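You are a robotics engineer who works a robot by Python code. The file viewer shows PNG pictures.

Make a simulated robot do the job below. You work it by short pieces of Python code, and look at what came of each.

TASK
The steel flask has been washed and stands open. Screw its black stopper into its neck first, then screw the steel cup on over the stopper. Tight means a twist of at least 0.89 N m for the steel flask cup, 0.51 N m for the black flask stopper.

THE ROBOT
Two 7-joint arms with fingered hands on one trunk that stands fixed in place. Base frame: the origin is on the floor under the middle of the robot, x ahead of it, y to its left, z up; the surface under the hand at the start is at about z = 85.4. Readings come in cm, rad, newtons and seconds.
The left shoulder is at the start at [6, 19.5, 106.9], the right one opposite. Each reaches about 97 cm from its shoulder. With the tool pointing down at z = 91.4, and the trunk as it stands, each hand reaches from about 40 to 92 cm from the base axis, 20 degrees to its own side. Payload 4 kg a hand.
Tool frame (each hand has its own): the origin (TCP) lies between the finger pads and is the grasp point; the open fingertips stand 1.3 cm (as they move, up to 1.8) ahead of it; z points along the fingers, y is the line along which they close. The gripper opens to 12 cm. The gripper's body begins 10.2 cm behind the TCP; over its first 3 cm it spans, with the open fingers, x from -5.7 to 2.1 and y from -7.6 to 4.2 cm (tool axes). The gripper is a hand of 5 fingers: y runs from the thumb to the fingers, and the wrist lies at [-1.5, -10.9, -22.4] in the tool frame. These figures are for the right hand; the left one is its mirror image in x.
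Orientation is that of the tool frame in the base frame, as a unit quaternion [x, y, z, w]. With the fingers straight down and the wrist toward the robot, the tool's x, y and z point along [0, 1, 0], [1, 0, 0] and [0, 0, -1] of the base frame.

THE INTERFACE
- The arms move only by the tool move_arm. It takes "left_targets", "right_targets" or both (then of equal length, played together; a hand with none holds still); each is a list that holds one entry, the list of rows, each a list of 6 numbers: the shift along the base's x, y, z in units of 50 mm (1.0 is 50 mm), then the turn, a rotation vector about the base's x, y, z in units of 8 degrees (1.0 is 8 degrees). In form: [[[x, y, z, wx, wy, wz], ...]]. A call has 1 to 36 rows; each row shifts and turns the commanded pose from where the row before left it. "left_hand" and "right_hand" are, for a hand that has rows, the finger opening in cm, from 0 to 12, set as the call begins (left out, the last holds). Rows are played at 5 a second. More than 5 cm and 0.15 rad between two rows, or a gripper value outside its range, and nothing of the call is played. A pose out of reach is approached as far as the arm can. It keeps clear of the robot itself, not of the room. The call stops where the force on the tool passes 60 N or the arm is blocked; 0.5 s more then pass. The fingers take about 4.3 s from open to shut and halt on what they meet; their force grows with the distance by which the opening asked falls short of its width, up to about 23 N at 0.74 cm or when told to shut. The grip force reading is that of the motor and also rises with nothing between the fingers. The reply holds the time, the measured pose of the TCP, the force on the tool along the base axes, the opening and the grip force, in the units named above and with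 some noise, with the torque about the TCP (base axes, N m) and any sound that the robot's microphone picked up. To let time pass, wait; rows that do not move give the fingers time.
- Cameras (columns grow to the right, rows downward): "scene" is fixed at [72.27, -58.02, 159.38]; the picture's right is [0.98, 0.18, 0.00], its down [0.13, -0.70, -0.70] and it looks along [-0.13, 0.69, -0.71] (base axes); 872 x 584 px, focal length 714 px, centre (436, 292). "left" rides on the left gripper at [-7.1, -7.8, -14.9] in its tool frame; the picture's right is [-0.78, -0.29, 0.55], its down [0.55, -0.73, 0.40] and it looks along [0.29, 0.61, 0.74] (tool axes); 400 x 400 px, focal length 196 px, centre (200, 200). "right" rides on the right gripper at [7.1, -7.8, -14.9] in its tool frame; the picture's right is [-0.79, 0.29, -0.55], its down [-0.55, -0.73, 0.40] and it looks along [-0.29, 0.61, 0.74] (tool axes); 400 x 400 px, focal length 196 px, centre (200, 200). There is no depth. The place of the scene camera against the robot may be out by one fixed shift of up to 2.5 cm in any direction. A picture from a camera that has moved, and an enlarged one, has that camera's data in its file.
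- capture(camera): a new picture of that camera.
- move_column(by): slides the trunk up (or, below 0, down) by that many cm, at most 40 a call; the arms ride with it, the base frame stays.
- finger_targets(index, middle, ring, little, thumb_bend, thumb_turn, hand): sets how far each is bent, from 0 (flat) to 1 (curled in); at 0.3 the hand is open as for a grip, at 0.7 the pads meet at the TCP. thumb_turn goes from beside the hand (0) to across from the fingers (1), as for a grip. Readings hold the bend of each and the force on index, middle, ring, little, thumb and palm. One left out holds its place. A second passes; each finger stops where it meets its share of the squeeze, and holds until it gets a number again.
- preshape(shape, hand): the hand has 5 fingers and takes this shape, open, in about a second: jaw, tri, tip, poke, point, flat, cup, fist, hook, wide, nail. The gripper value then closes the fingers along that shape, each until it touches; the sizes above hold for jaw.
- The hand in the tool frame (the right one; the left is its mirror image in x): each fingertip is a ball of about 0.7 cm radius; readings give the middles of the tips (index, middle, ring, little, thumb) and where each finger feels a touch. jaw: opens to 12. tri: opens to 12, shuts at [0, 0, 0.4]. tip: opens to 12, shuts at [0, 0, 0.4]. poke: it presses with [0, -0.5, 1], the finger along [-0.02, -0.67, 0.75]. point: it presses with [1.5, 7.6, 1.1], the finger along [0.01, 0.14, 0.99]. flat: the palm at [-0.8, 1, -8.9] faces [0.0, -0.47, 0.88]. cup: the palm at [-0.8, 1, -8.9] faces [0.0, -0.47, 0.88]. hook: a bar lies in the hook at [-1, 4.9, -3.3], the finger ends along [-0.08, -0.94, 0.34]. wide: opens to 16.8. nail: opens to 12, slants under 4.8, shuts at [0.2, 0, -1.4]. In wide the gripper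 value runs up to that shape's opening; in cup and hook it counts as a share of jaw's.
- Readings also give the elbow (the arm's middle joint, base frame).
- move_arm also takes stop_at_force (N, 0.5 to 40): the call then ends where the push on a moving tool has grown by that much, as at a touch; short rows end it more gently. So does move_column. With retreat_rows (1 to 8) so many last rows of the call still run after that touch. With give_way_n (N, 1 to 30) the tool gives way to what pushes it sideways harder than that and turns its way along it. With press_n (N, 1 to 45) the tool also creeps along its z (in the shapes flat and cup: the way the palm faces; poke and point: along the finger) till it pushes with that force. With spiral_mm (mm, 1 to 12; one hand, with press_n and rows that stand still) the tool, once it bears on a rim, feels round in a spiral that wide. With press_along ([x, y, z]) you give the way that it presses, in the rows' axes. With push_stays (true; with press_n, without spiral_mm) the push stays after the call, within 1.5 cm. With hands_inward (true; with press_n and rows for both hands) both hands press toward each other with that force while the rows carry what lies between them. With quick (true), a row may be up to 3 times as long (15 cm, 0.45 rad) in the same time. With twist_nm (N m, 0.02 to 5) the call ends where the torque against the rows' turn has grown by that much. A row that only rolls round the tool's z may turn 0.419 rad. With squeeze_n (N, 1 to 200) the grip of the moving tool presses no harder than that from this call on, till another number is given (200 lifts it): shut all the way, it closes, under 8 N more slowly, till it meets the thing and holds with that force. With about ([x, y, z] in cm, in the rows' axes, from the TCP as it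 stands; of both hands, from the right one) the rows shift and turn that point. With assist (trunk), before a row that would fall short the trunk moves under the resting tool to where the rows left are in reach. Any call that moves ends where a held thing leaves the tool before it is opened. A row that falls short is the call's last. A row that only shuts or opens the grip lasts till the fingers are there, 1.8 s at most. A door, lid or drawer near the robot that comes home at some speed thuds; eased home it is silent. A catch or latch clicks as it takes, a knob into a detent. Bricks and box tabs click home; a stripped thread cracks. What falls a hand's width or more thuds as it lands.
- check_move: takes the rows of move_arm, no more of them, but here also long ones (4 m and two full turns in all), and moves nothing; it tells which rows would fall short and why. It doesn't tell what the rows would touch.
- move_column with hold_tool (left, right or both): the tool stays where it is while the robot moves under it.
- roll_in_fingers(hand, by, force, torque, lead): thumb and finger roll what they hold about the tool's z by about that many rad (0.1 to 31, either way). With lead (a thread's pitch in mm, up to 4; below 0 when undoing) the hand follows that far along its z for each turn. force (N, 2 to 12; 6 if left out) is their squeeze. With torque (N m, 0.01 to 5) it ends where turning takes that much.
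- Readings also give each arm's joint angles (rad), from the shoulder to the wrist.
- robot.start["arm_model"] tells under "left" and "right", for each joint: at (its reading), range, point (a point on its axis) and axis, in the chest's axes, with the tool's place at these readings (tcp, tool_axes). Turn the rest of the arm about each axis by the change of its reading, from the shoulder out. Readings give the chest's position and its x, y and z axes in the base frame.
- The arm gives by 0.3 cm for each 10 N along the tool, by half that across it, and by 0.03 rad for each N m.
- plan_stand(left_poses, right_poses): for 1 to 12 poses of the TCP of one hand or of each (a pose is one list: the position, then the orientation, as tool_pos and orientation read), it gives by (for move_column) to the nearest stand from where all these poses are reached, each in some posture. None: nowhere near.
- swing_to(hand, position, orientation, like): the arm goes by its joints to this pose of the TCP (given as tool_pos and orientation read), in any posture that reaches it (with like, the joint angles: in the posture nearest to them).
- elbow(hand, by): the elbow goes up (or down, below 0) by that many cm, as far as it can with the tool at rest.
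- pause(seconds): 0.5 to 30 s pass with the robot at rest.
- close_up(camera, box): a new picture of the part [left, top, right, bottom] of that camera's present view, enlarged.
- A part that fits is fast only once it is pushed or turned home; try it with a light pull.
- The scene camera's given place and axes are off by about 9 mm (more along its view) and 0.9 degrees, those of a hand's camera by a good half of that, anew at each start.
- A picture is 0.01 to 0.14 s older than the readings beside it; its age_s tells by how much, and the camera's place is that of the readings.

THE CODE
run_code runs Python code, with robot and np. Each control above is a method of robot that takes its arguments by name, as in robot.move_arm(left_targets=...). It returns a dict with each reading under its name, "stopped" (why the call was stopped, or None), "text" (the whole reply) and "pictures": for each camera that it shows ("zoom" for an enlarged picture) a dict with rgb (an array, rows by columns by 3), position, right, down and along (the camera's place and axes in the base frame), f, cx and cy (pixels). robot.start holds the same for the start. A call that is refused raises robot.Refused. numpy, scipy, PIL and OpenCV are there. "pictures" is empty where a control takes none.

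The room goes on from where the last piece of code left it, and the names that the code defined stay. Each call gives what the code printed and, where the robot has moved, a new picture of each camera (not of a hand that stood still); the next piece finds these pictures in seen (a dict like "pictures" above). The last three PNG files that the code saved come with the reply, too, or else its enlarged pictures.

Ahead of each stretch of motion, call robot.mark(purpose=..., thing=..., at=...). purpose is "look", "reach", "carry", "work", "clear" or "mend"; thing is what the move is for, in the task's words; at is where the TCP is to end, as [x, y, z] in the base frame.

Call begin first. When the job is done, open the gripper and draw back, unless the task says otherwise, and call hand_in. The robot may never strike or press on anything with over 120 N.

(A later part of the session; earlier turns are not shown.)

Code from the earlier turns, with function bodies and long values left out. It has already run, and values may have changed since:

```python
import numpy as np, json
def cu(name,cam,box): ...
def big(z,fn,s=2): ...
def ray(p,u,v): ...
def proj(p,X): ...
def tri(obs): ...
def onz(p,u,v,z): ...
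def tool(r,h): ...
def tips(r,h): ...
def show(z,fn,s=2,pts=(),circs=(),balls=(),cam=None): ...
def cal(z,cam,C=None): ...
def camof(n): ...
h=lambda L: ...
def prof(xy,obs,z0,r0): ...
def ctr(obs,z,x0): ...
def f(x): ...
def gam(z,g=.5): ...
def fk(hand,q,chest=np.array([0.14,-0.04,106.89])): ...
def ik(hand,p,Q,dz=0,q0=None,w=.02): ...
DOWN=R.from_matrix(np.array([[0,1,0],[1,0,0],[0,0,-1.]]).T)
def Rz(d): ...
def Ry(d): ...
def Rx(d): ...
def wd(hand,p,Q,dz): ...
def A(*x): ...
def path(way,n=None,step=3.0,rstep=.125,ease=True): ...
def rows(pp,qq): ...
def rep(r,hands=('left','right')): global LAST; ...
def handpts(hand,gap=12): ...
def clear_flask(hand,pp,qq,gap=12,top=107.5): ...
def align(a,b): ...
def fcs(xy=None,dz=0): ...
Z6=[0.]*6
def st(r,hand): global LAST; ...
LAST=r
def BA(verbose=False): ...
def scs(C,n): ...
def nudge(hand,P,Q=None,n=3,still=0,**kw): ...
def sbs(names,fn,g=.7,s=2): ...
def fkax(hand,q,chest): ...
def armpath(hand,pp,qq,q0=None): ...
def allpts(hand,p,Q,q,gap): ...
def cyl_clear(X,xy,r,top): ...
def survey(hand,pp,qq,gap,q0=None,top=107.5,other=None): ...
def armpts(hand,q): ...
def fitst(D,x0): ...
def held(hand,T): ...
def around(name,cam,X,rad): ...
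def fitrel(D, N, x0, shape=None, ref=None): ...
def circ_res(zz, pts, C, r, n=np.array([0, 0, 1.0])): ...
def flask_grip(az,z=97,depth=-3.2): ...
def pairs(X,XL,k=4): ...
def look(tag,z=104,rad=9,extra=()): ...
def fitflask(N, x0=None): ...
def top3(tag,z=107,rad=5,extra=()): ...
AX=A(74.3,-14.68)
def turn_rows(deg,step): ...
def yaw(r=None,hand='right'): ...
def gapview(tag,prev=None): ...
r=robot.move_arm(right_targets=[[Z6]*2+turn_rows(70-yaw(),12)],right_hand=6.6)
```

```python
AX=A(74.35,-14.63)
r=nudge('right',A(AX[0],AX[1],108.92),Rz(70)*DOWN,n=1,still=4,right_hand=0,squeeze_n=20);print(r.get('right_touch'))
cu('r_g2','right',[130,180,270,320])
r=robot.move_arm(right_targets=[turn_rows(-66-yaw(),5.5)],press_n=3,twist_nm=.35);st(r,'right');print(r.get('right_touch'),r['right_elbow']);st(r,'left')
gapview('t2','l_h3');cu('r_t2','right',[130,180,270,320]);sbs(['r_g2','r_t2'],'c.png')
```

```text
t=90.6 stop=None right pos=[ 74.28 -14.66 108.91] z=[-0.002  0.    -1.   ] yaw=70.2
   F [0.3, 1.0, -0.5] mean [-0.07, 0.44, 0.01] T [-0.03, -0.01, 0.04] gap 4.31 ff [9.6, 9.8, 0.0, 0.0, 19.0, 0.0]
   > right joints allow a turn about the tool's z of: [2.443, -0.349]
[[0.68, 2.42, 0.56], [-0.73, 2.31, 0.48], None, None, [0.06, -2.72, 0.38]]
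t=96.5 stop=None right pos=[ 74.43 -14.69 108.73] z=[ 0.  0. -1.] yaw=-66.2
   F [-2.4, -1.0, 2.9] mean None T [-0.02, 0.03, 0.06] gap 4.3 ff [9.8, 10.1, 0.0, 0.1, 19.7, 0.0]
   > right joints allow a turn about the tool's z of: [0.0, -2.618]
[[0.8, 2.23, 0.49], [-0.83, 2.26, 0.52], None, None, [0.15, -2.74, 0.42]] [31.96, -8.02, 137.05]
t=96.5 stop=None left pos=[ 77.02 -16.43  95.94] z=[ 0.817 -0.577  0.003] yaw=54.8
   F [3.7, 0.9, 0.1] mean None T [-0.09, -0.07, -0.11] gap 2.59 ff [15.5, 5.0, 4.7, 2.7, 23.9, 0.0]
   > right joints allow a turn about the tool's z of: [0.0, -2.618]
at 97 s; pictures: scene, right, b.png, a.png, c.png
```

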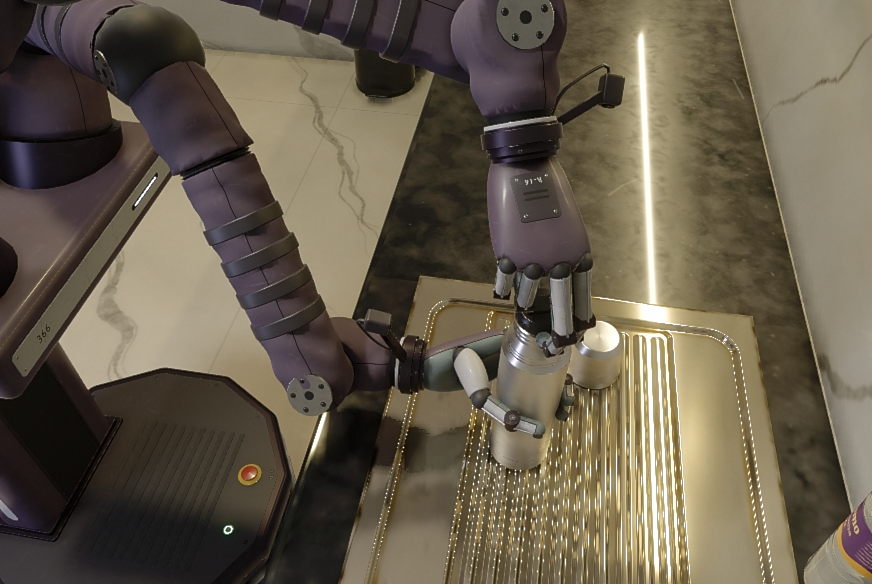

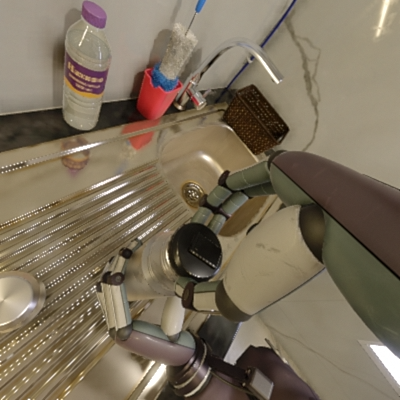

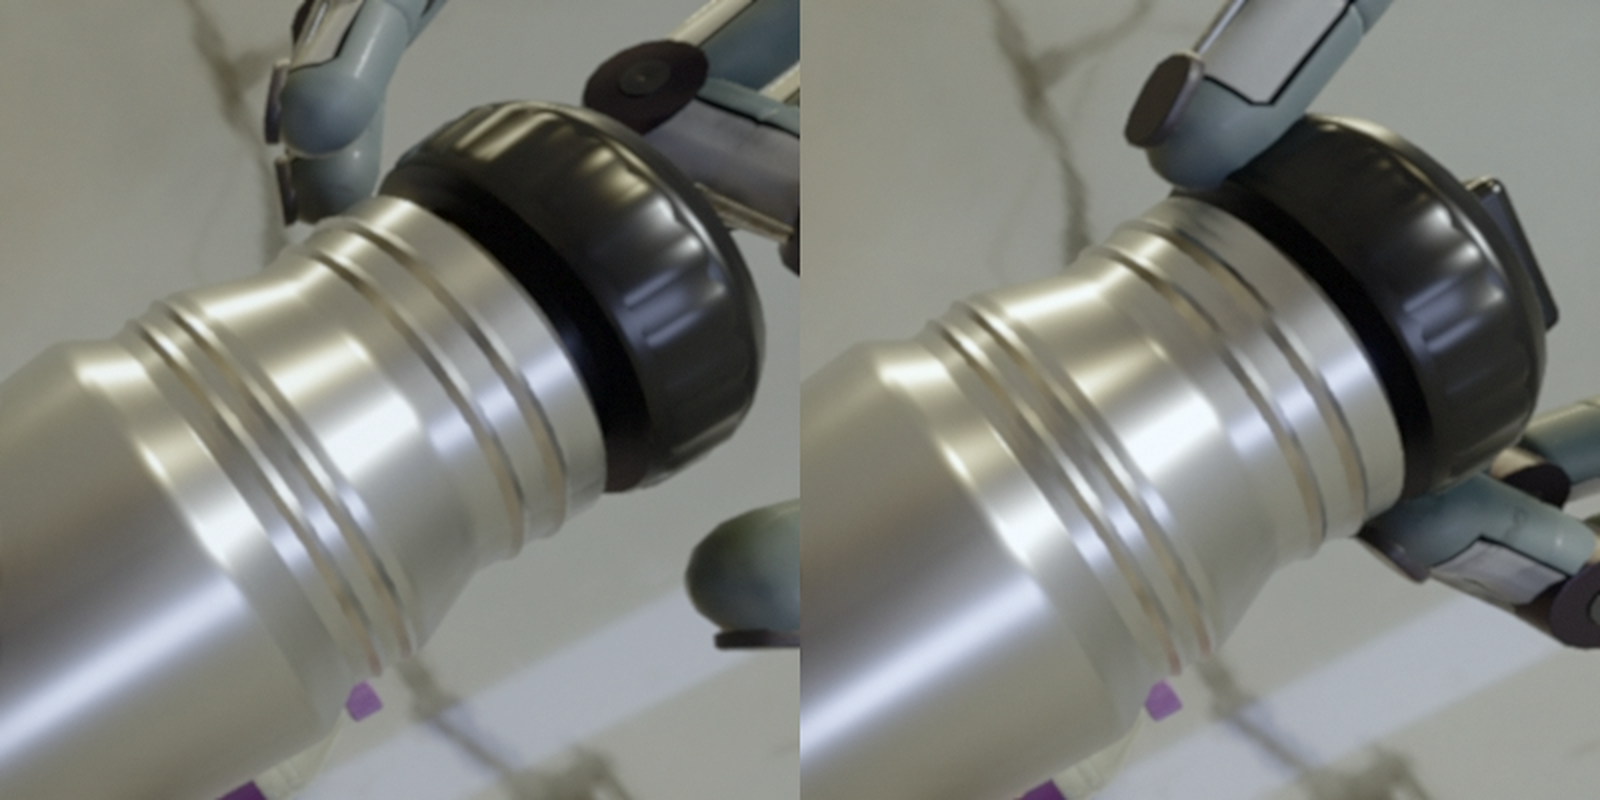

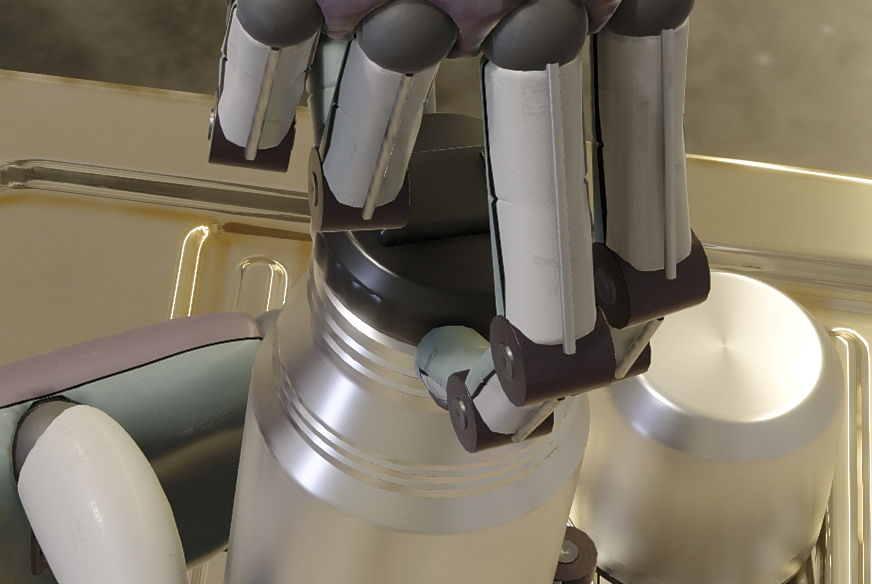

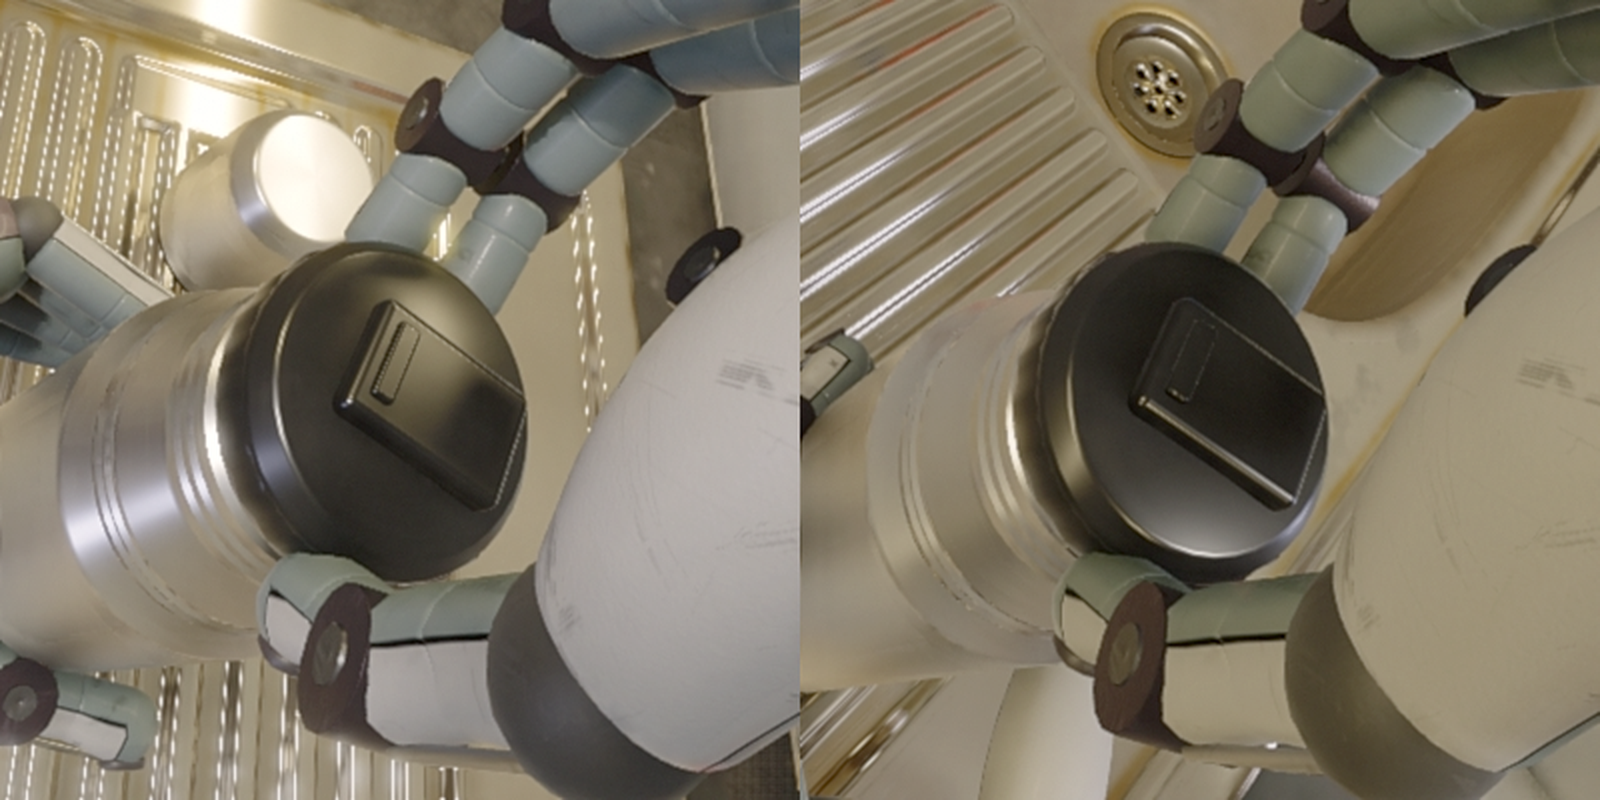

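```python
r=robot.move_arm(right_targets=[[Z6]*2+turn_rows(70-yaw(),12)],right_hand=6.6);st(r,'right')
AX=A(74.30,-14.64)
r=nudge('right',A(AX[0],AX[1],108.76),Rz(70)*DOWN,n=1,still=4,right_hand=0,squeeze_n=22);print(r.get('right_touch'))
cu('r_g3','right',[130,180,270,320])
r=robot.move_arm(right_targets=[turn_rows(-66-yaw(),5)],press_n=3,twist_nm=.35);st(r,'right');print(r.get('right_touch'),r['right_elbow']);st(r,'left')
gapview('t3','l_t2');cu('r_t3','right',[130,180,270,320]);sbs(['r_g3','r_t3'],'c.png')
```

```text
t=100.9 stop=None right pos=[ 74.5  -14.64 108.54] z=[-0.002  0.002 -1.   ] yaw=70.0
   F [-0.7, 0.5, 0.6] mean None T [-0.01, -0.02, -0.01] gap 6.65 ff [0.0, 0.0, 0.0, 0.0, 0.0, 0.0]
   > right joints allow a turn about the tool's z of: [2.443, -0.349]
t=102.6 stop=None right pos=[ 74.14 -14.6  108.66] z=[-0.    -0.002 -1.   ] yaw=70.1
   F [0.1, -0.4, 0.1] mean [0.1, 0.43, 0.12] T [0.0, 0.0, 0.04] gap 4.29 ff [10.6, 10.2, 0.1, 0.0, 20.8, 0.0]
   > right joints allow a turn about the tool's z of: [2.443, -0.349]
[[0.79, 2.29, 0.43], [-0.86, 2.44, 0.47], None, None, [0.02, -2.69, 0.43]]
t=109.1 stop=None right pos=[ 74.14 -14.58 108.48] z=[-0.004  0.001 -1.   ] yaw=-65.9
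   F [0.5, -0.5, 2.2] mean None T [0.0, 0.0, 0.06] gap 4.18 ff [11.7, 12.3, 0.0, 0.0, 22.2, 0.0]
   > right joints allow a turn about the tool's z of: [0.0, -2.618]
[[0.78, 2.31, 0.52], [-0.74, 2.36, 0.43], None, None, [0.03, -2.74, 0.46]] [32.25, -7.68, 136.79]
t=109.1 stop=None left pos=[ 76.9  -16.33  95.96] z=[ 0.816 -0.578  0.005] yaw=54.7
   F [-0.3, 1.2, -0.2] mean None T [-0.06, -0.19, -0.1] gap 2.57 ff [14.8, 4.7, 4.5, 2.2, 24.4, 0.1]
   > right joints allow a turn about the tool's z of: [0.0, -2.618]
at 109 s; pictures: scene, b.png, a.png, c.png
```

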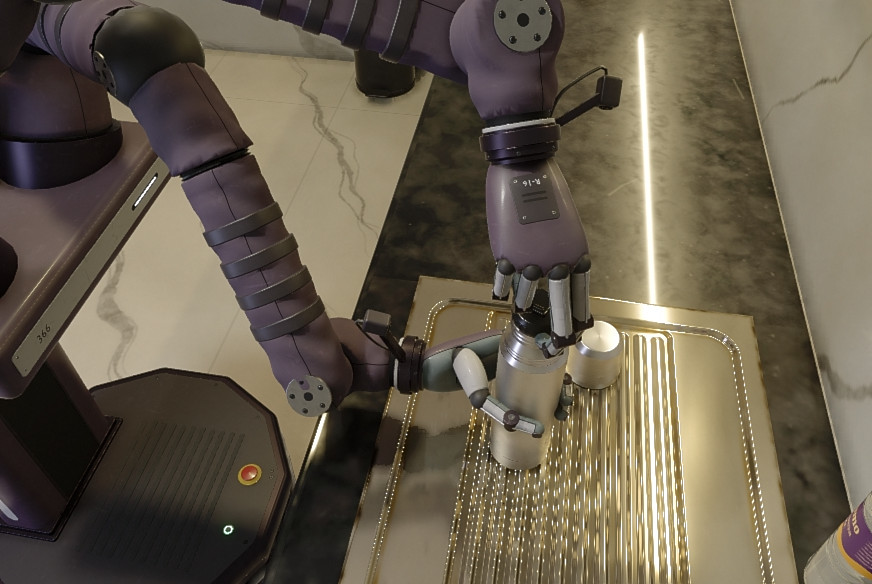

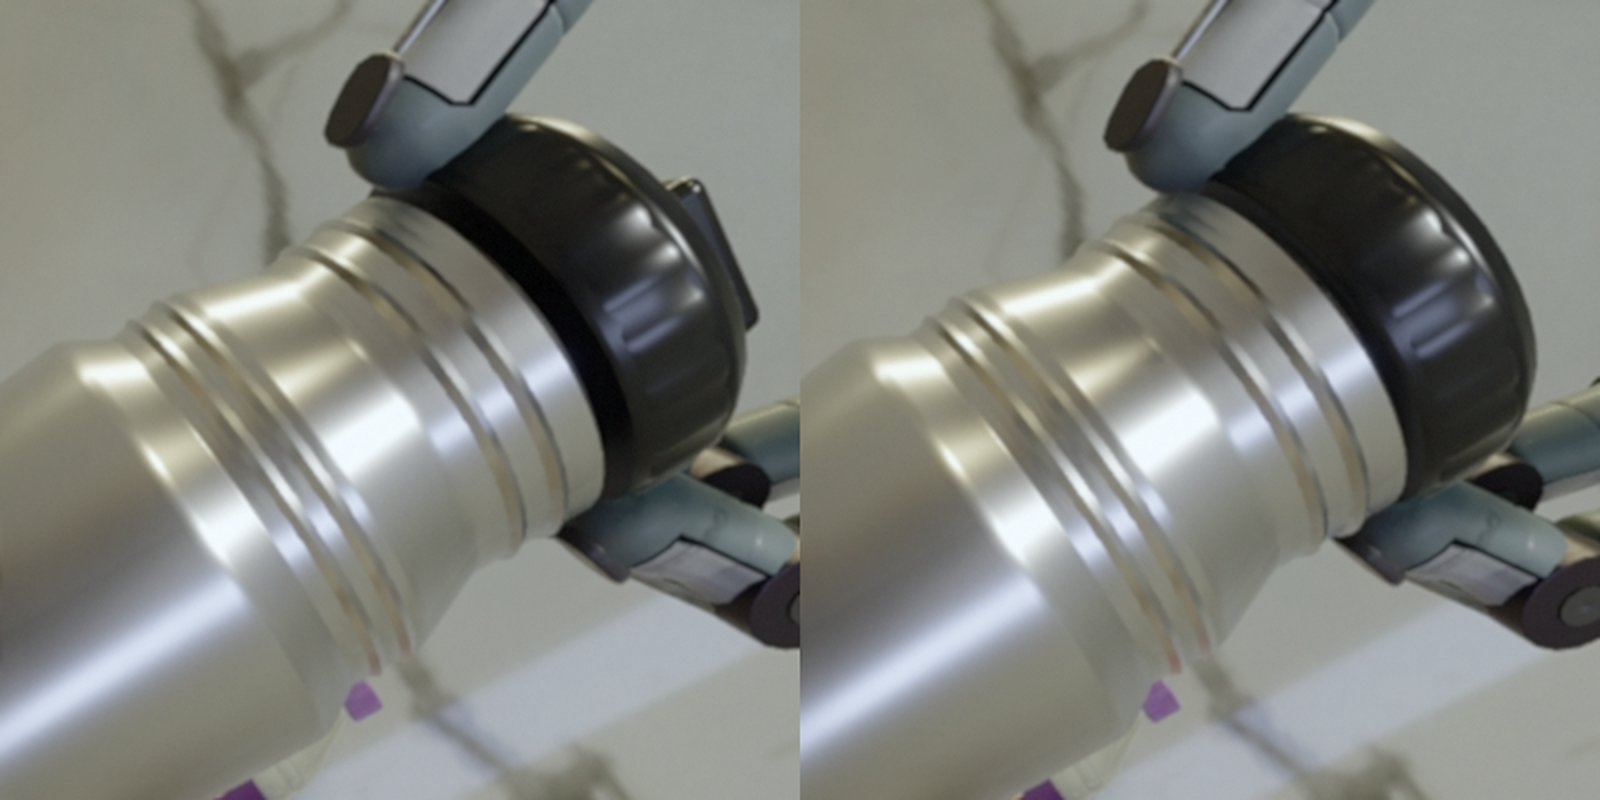

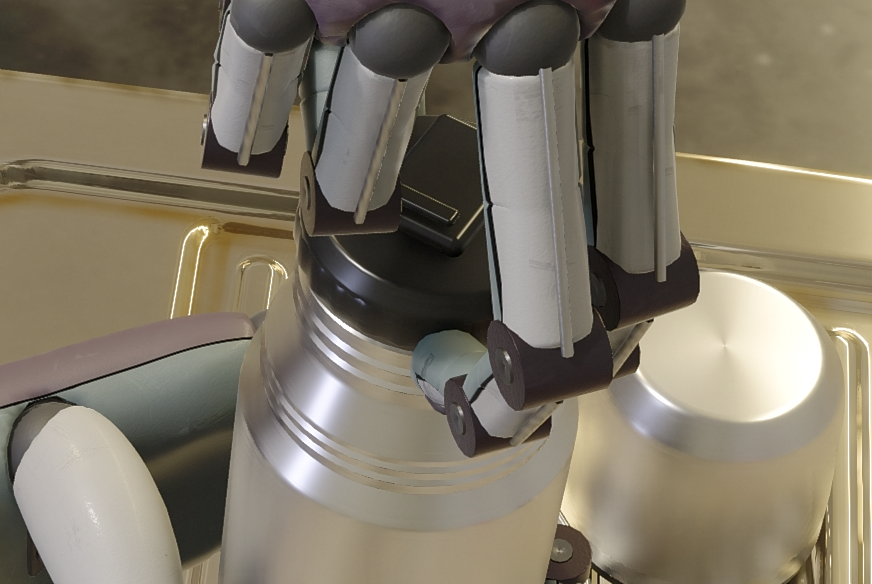

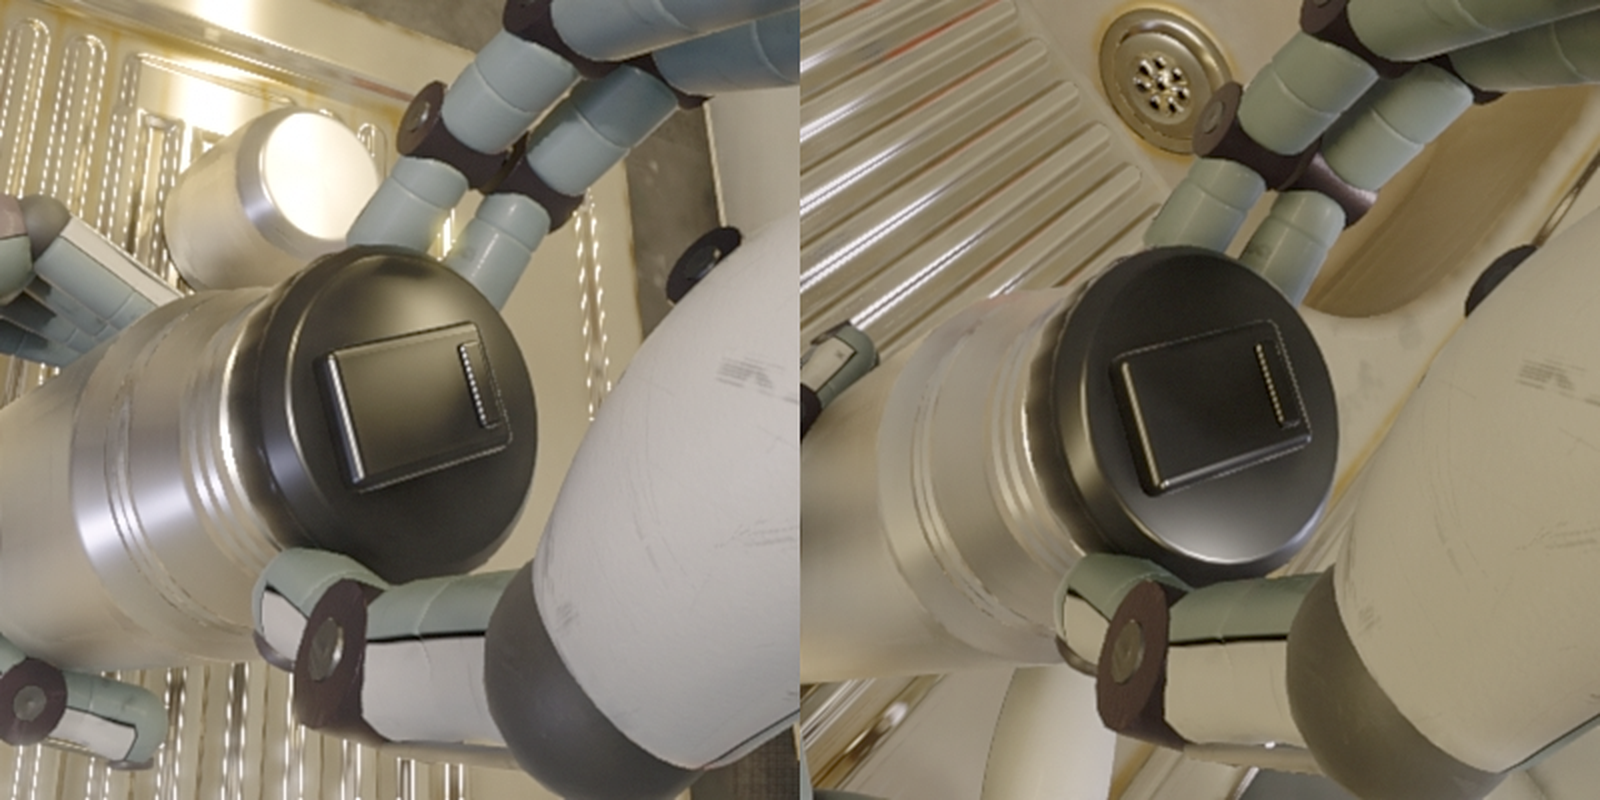

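```python
rw=turn_rows(55-yaw(),12)
for x in rw:x[2]=.2/5/len(rw)
r=robot.move_arm(right_targets=[[Z6]*2+rw],right_hand=6.6);st(r,'right')
r=robot.move_arm(right_targets=[[Z6]*5],right_hand=0,squeeze_n=200);st(r,'right');print(r.get('right_touch'))
cu('r_g4','right',[130,180,270,320])
r=robot.move_arm(right_targets=[turn_rows(-66-yaw(),4)],press_n=3,twist_nm=.35);st(r,'right');print(r.get('right_touch'),r['right_elbow']);st(r,'left')
gapview('t4','l_t3');cu('r_t4','right',[130,180,270,320]);sbs(['r_g4','r_t4'],'c.png')
```

```text
t=113.1 stop=None right pos=[ 74.15 -14.61 108.64] z=[ 0.003 -0.003 -1.   ] yaw=54.8
   F [0.9, 0.1, 0.4] mean None T [0.04, 0.01, 0.02] gap 6.59 ff [0.0, 0.0, 0.0, 0.0, 0.0, 0.2]
   > right joints allow a turn about the tool's z of: [2.269, -0.524]
t=115.6 stop=None right pos=[ 74.16 -14.56 108.61] z=[ 0.003 -0.003 -1.   ] yaw=54.8
   F [0.1, 0.6, 0.0] mean [0.39, 0.54, 0.07] T [-0.01, -0.01, 0.02] gap 4.22 ff [11.1, 11.1, 0.0, 0.1, 20.7, 0.1]
   > right joints allow a turn about the tool's z of: [2.269, -0.524]
[[0.84, 2.3, 0.48], [-0.87, 2.42, 0.42], None, None, [0.0, -2.67, 0.4]]
t=122.4 stop=stopped in row 30 (right hand): the torque grew by the amount asked; the commanded pose is now the measured one right pos=[ 74.23 -14.63 108.49] z=[-0.006 -0.    -1.   ] yaw=-53.0
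   F [0.3, -0.3, 1.7] mean None T [-0.03, -0.04, 0.27] gap 3.99 ff [12.4, 10.8, 0.1, 0.0, 23.0, 0.0]
   > right joints allow a turn about the tool's z of: [0.349, -2.443]
   > stopped in row 30 (right hand): the torque grew by the amount asked; the commanded pose is now the measured one
[[0.8, 2.23, 0.52], [-0.85, 2.27, 0.39], None, None, [-0.13, -2.67, 0.41]] [30.77, -8.15, 139.01]
t=122.4 stop=stopped in row 30 (right hand): the torque grew by the amount asked; the commanded pose is now the measured one left pos=[ 76.83 -16.35  95.95] z=[ 0.807 -0.59   0.005] yaw=53.8
   F [0.8, -1.4, -0.2] mean None T [-0.02, -0.13, -0.31] gap 2.52 ff [16.2, 5.0, 3.5, 2.3, 23.8, 0.1]
   > right joints allow a turn about the tool's z of: [0.349, -2.443]
   > stopped in row 30 (right hand): the torque grew by the amount asked; the commanded pose is now the measured one
at 122 s; pictures: scene, right, b.png, a.png, c.png
```

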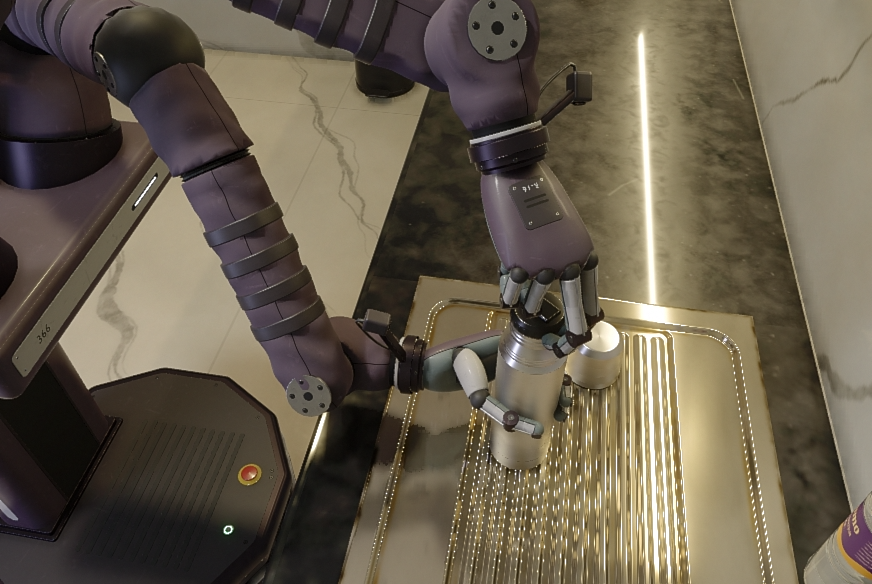

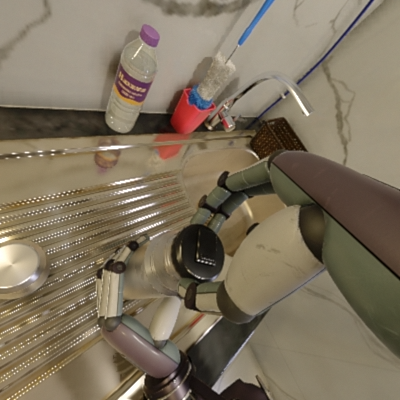

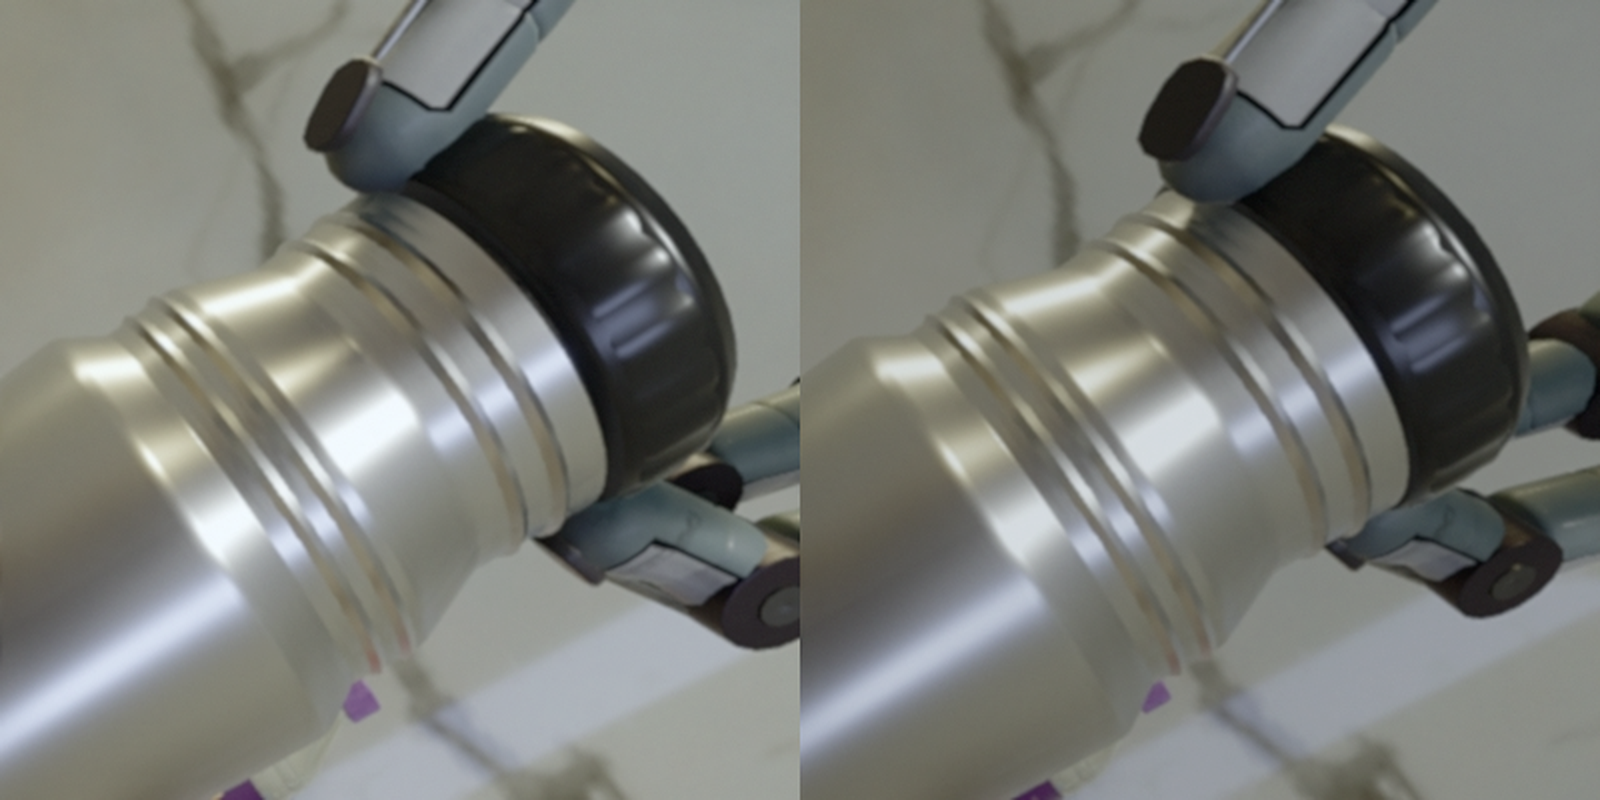

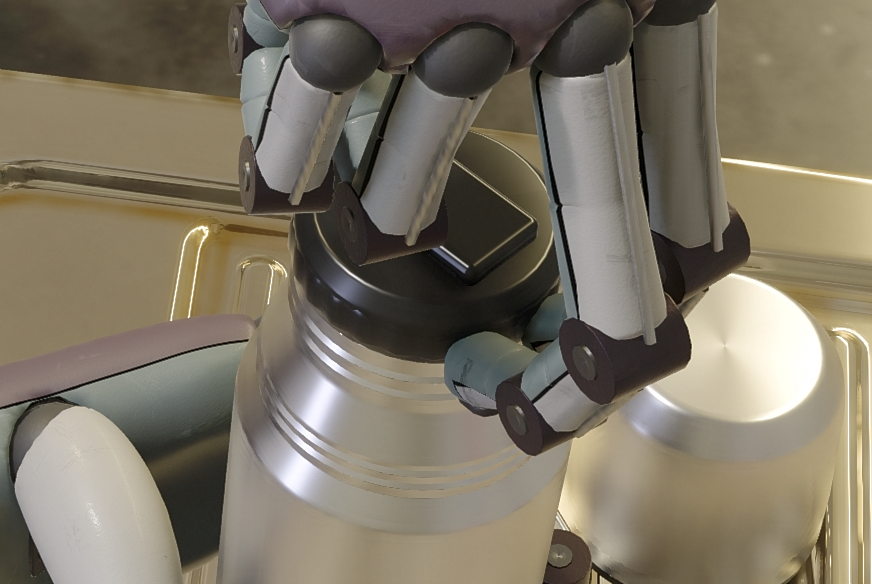

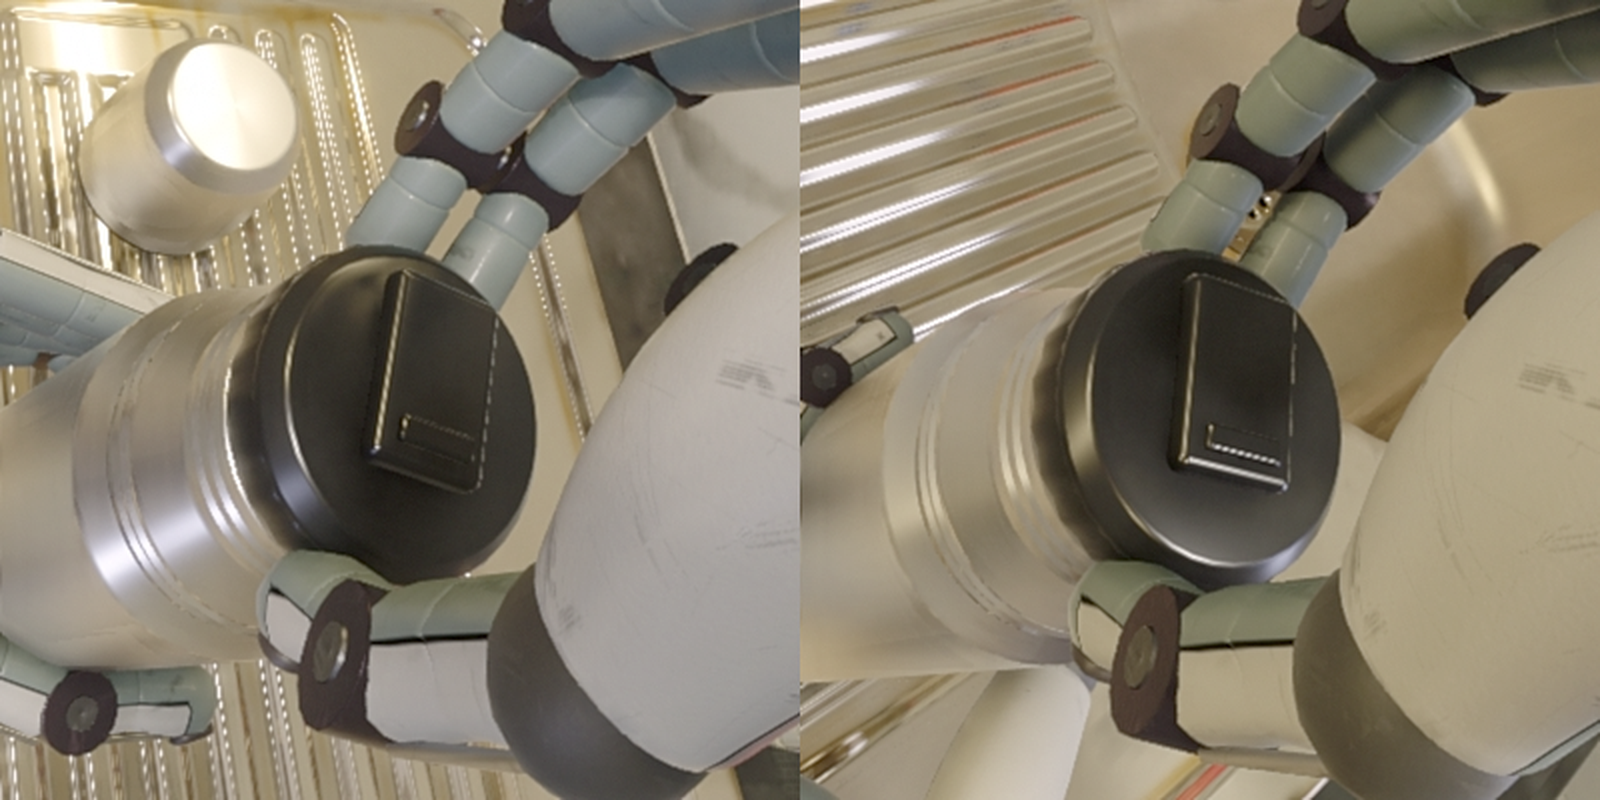

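```python
def tighten(deg,twist,step=1.5):
    n=int(np.ceil(deg/step))
    r=robot.move_arm(right_targets=[[[0,0,0,0,0,-deg/n/8]]*n],twist_nm=twist)
    print(f"t={r['t']} yaw={yaw(r):.1f} Lyaw={yaw(r,'left'):.1f} TR={r['right_ft_torque']} TL={r['left_ft_torque']} FR={r['right_wrist_force']} FL={r['left_wrist_force']}\n   ffR={r['right_finger forces']} ffL={r['left_finger forces']} stop={r['stopped']}",[l for l in r['text'].split('\n') if 'heard' in l or 'reach' in l])
    global LAST;LAST=r;return r
r=tighten(7,.45)
if r['right_ft_torque'][2]<.6 and not r['stopped']:r=tighten(6,max(.1,.75-r['right_ft_torque'][2]))
cu('r_t5','right',[130,180,270,320]);sbs(['r_t4','r_t5'],'c.png')
```

```text
t=124.0 yaw=-59.9 Lyaw=53.8 TR=[0.12, 0.06, 0.3] TL=[0.05, -0.01, -0.3] FR=[-2.4, 1.3, 2.6] FL=[4.4, -1.8, -0.4]
   ffR=[12.0, 9.7, 0.1, 0.0, 24.4, 0.0] ffL=[18.9, 1.4, 0.0, 2.4, 18.2, 0.0] stop=None []
t=125.4 yaw=-65.6 Lyaw=53.7 TR=[0.15, 0.02, 0.41] TL=[-0.01, 0.04, -0.42] FR=[-2.9, 1.5, 3.0] FL=[3.5, -2.2, 0.1]
   ffR=[11.9, 11.1, 0.0, 0.0, 25.7, 0.0] ffL=[18.0, 0.9, 0.0, 2.7, 16.8, 0.0] stop=None []
at 125 s; pictures: scene, right, left, c.png
```

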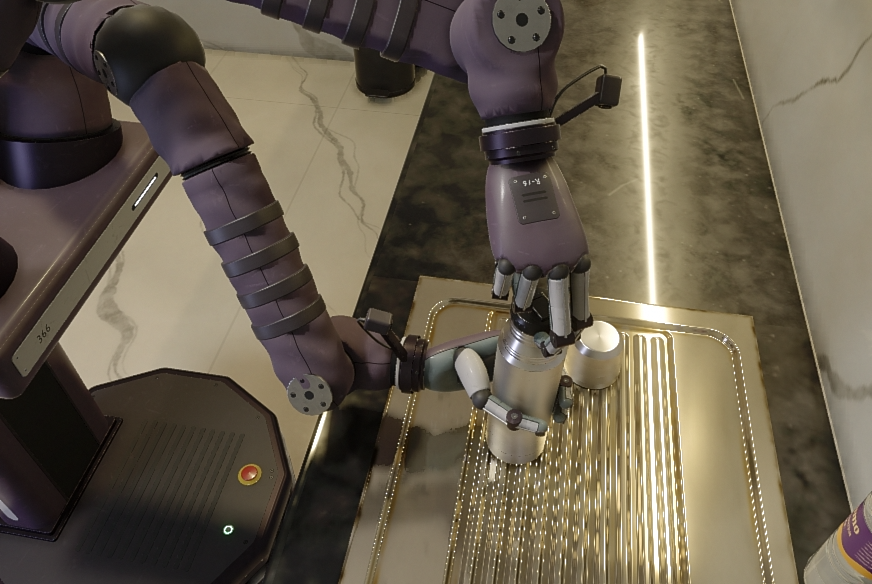

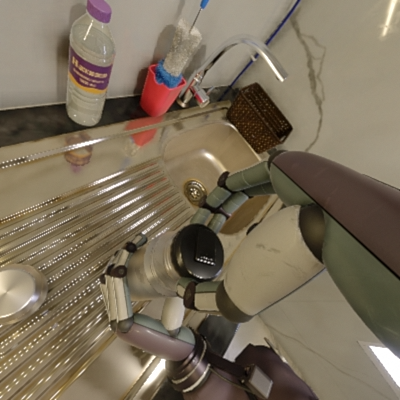

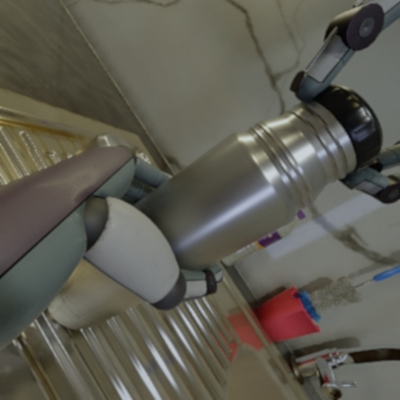

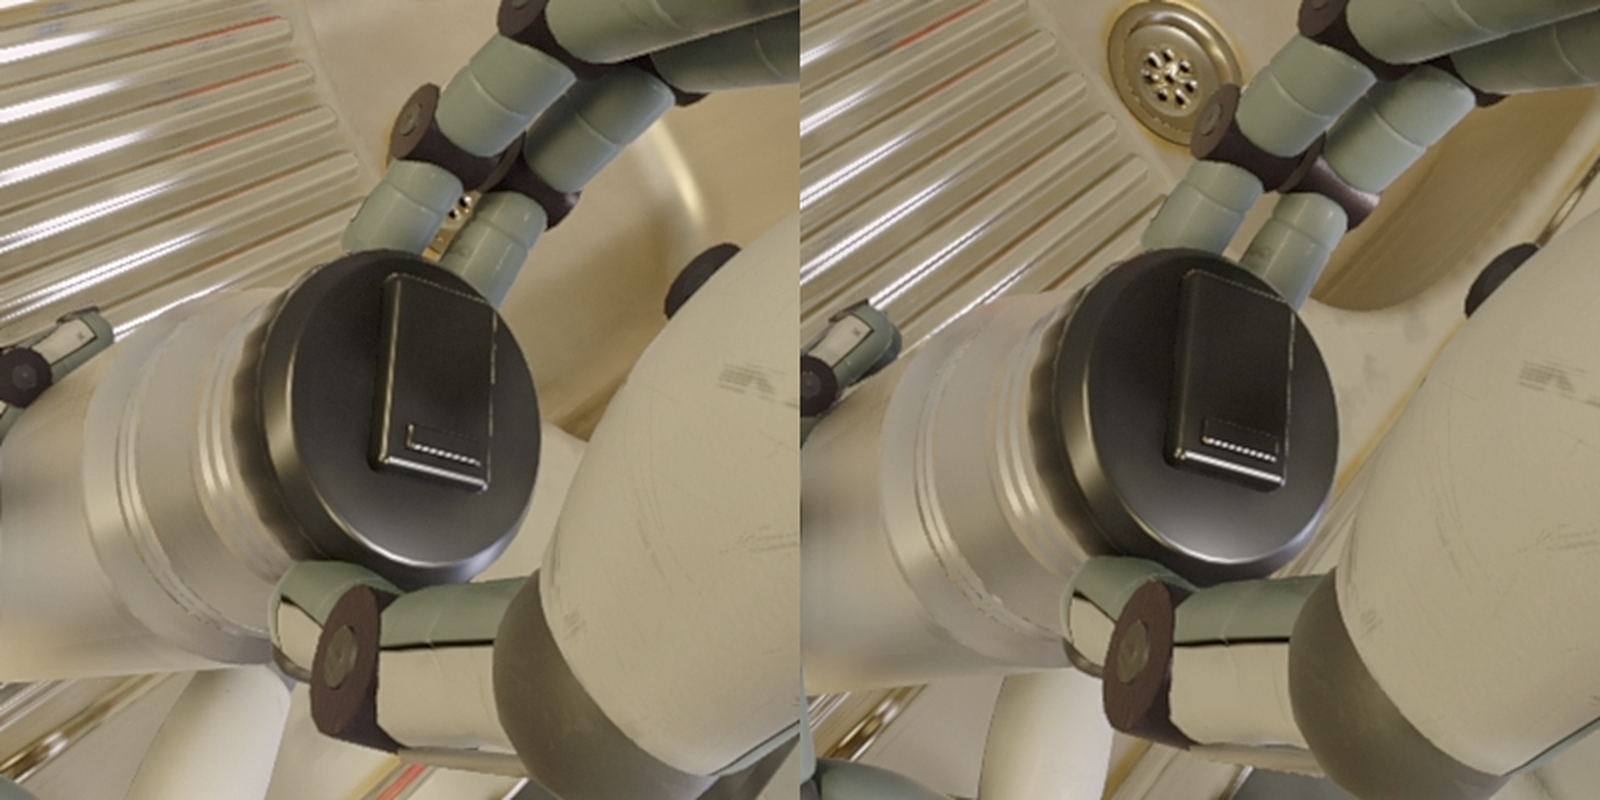

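```python
print(LAST['text'])
look('h5')
```

```text
t: 125.4
left_tool_pos: [77.0, -16.56, 96.02]
left_orientation: [0.221, 0.67, -0.22, 0.674]
left_wrist_force: [3.5, -2.2, 0.1]
left_ft_torque: [-0.01, 0.04, -0.42]
left_finger_gap: 2.05
left_grip_force: 22.6
left_shape: jaw
left_bend: [0.66, 0.7, 0.67, 0.58, 0.58, 1.0]
left_finger forces: [18.0, 0.9, 0.0, 2.7, 16.8, 0.0]
left_fingertips: [[-0.53, 1.4, 0.43], [1.19, 0.45, 0.43], [2.69, 1.4, -0.1], [4.25, 2.86, -1.58], [-0.14, -2.58, 0.23]]
left_touch: [[-0.78, 3.06, -2.51], [1.13, 3.18, -2.48], -, [4.23, 2.82, -2.34], [-0.06, -3.37, -3.56]]
left_joint angles: [-0.689, 1.482, -0.209, 1.218, 0.759, -1.112, 1.08]
left_elbow: [33.7, -1.46, 123.26]
right_tool_pos: [74.03, -14.36, 108.46]
right_orientation: [0.977, 0.211, -0.004, -0.005]
right_wrist_force: [-2.9, 1.5, 3.0]
right_ft_torque: [0.15, 0.02, 0.41]
right_finger_gap: 3.98
right_grip_force: 22.7
right_shape: tri
right_bend: [0.57, 0.57, 1.0, 1.0, 0.58, 1.0]
right_finger forces: [11.9, 11.1, 0.0, 0.0, 25.7, 0.0]
right_fingertips: [[0.89, 2.57, 0.5], [-0.94, 2.69, 0.39], [-2.4, -0.61, -7.86], [-3.78, -0.65, -8.46], [-0.02, -3.24, 0.36]]
right_touch: [[0.84, 2.34, 0.48], [-0.85, 2.34, 0.41], -, -, [0.04, -2.74, 0.36]]
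right_joint angles: [-0.691, 1.047, -0.684, 1.126, -0.429, 1.126, 1.592]
right_elbow: [32.12, -7.11, 136.55]
right joints allow a turn about the tool's z of: [0.0, -2.618]
trunk travel left (down, up): [-58.4, 0.6]
chest position: [0.38, -0.12, 116.27]
chest axes: [[1.0, 0.0, -0.0026], [0.0, 1.0, 0.0005], [0.0026, -0.0005, 1.0]]
at 125 s; pictures: a.png, b.png, c.png
```

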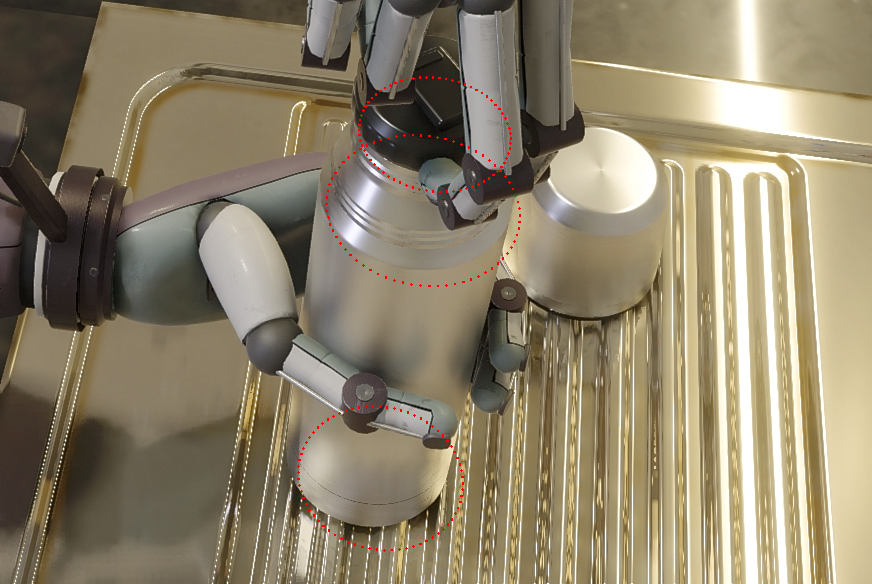

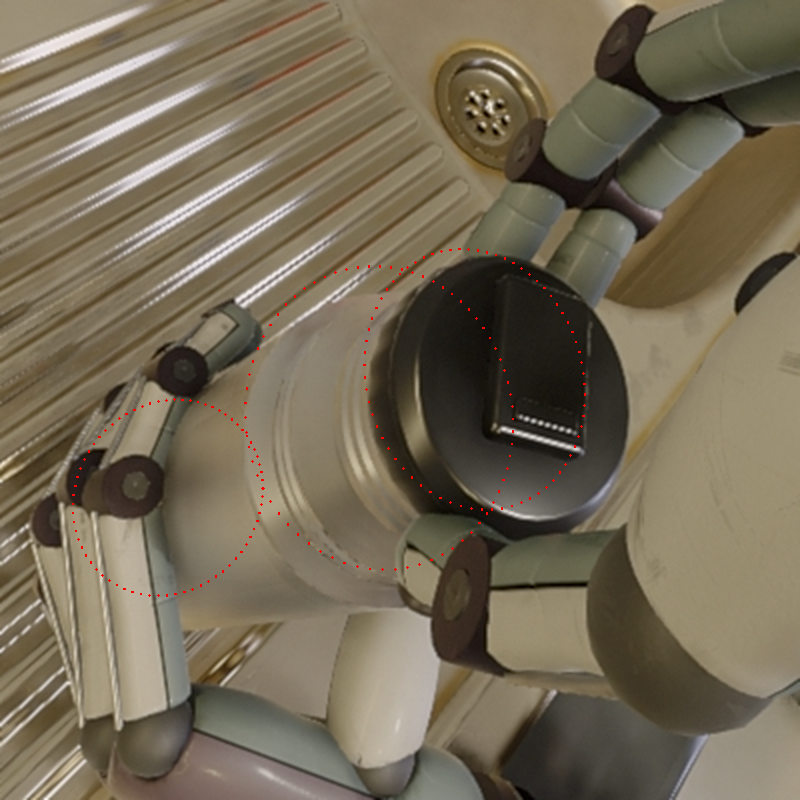

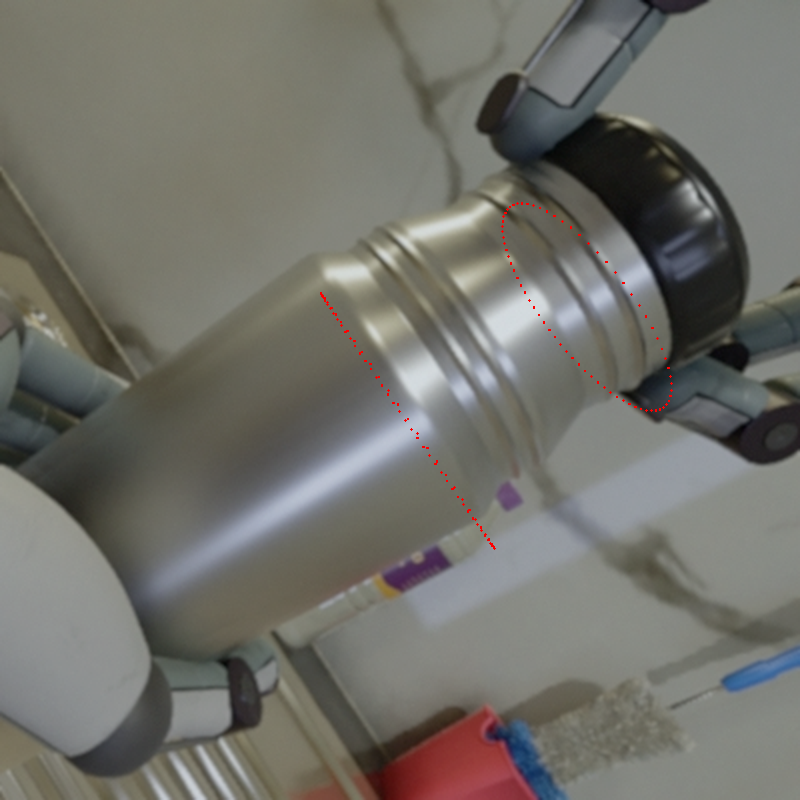

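```python
robot.mark(purpose="work",thing="steel flask",at=list(map(float,LAST['left_tool_pos'])))
r=robot.finger_targets(index=1,middle=1,ring=1,little=1,thumb_bend=1,hand='left');st(r,'left');print(r['left_bend'],r['left_grip_force'],r['left_fingertips'],r.get('left_touch'));st(r,'right')
look('h6')
```

```text
t=126.4 stop=None left pos=[ 77.   -16.53  95.98] z=[ 0.807 -0.59   0.005] yaw=53.8
   F [4.9, -2.1, -0.4] mean [4.01, -2.15, 0.2] T [-0.01, -0.11, -0.35] gap 2.56 ff [14.5, 4.1, 9.6, 2.1, 23.8, 0.0]
[0.69, 0.72, 0.72, 0.6, 0.57, 1.0] 27.1 [[-0.57, 1.08, 0.21], [1.11, 0.03, 0.18], [2.56, 0.48, -0.57], [4.41, 2.52, -1.37], [-0.09, -2.97, 0.57]] [[-0.86, 2.82, -2.63], [1.21, 2.59, -2.34], [2.73, 0.88, -1.19], [4.71, 3.4, -4.11], [-0.11, -3.37, -4.03]]
t=126.4 stop=None right pos=[ 74.04 -14.33 108.51] z=[-0.012  0.01  -1.   ] yaw=-66.0
   F [-1.8, 2.7, 2.9] mean [-2.23, 2.21, 3.14] T [0.24, 0.08, 0.37] gap 3.99 ff [12.7, 9.5, 0.1, 0.0, 25.7, 0.0]
at 126 s; pictures: scene, left, a.png, b.png, c.png
```

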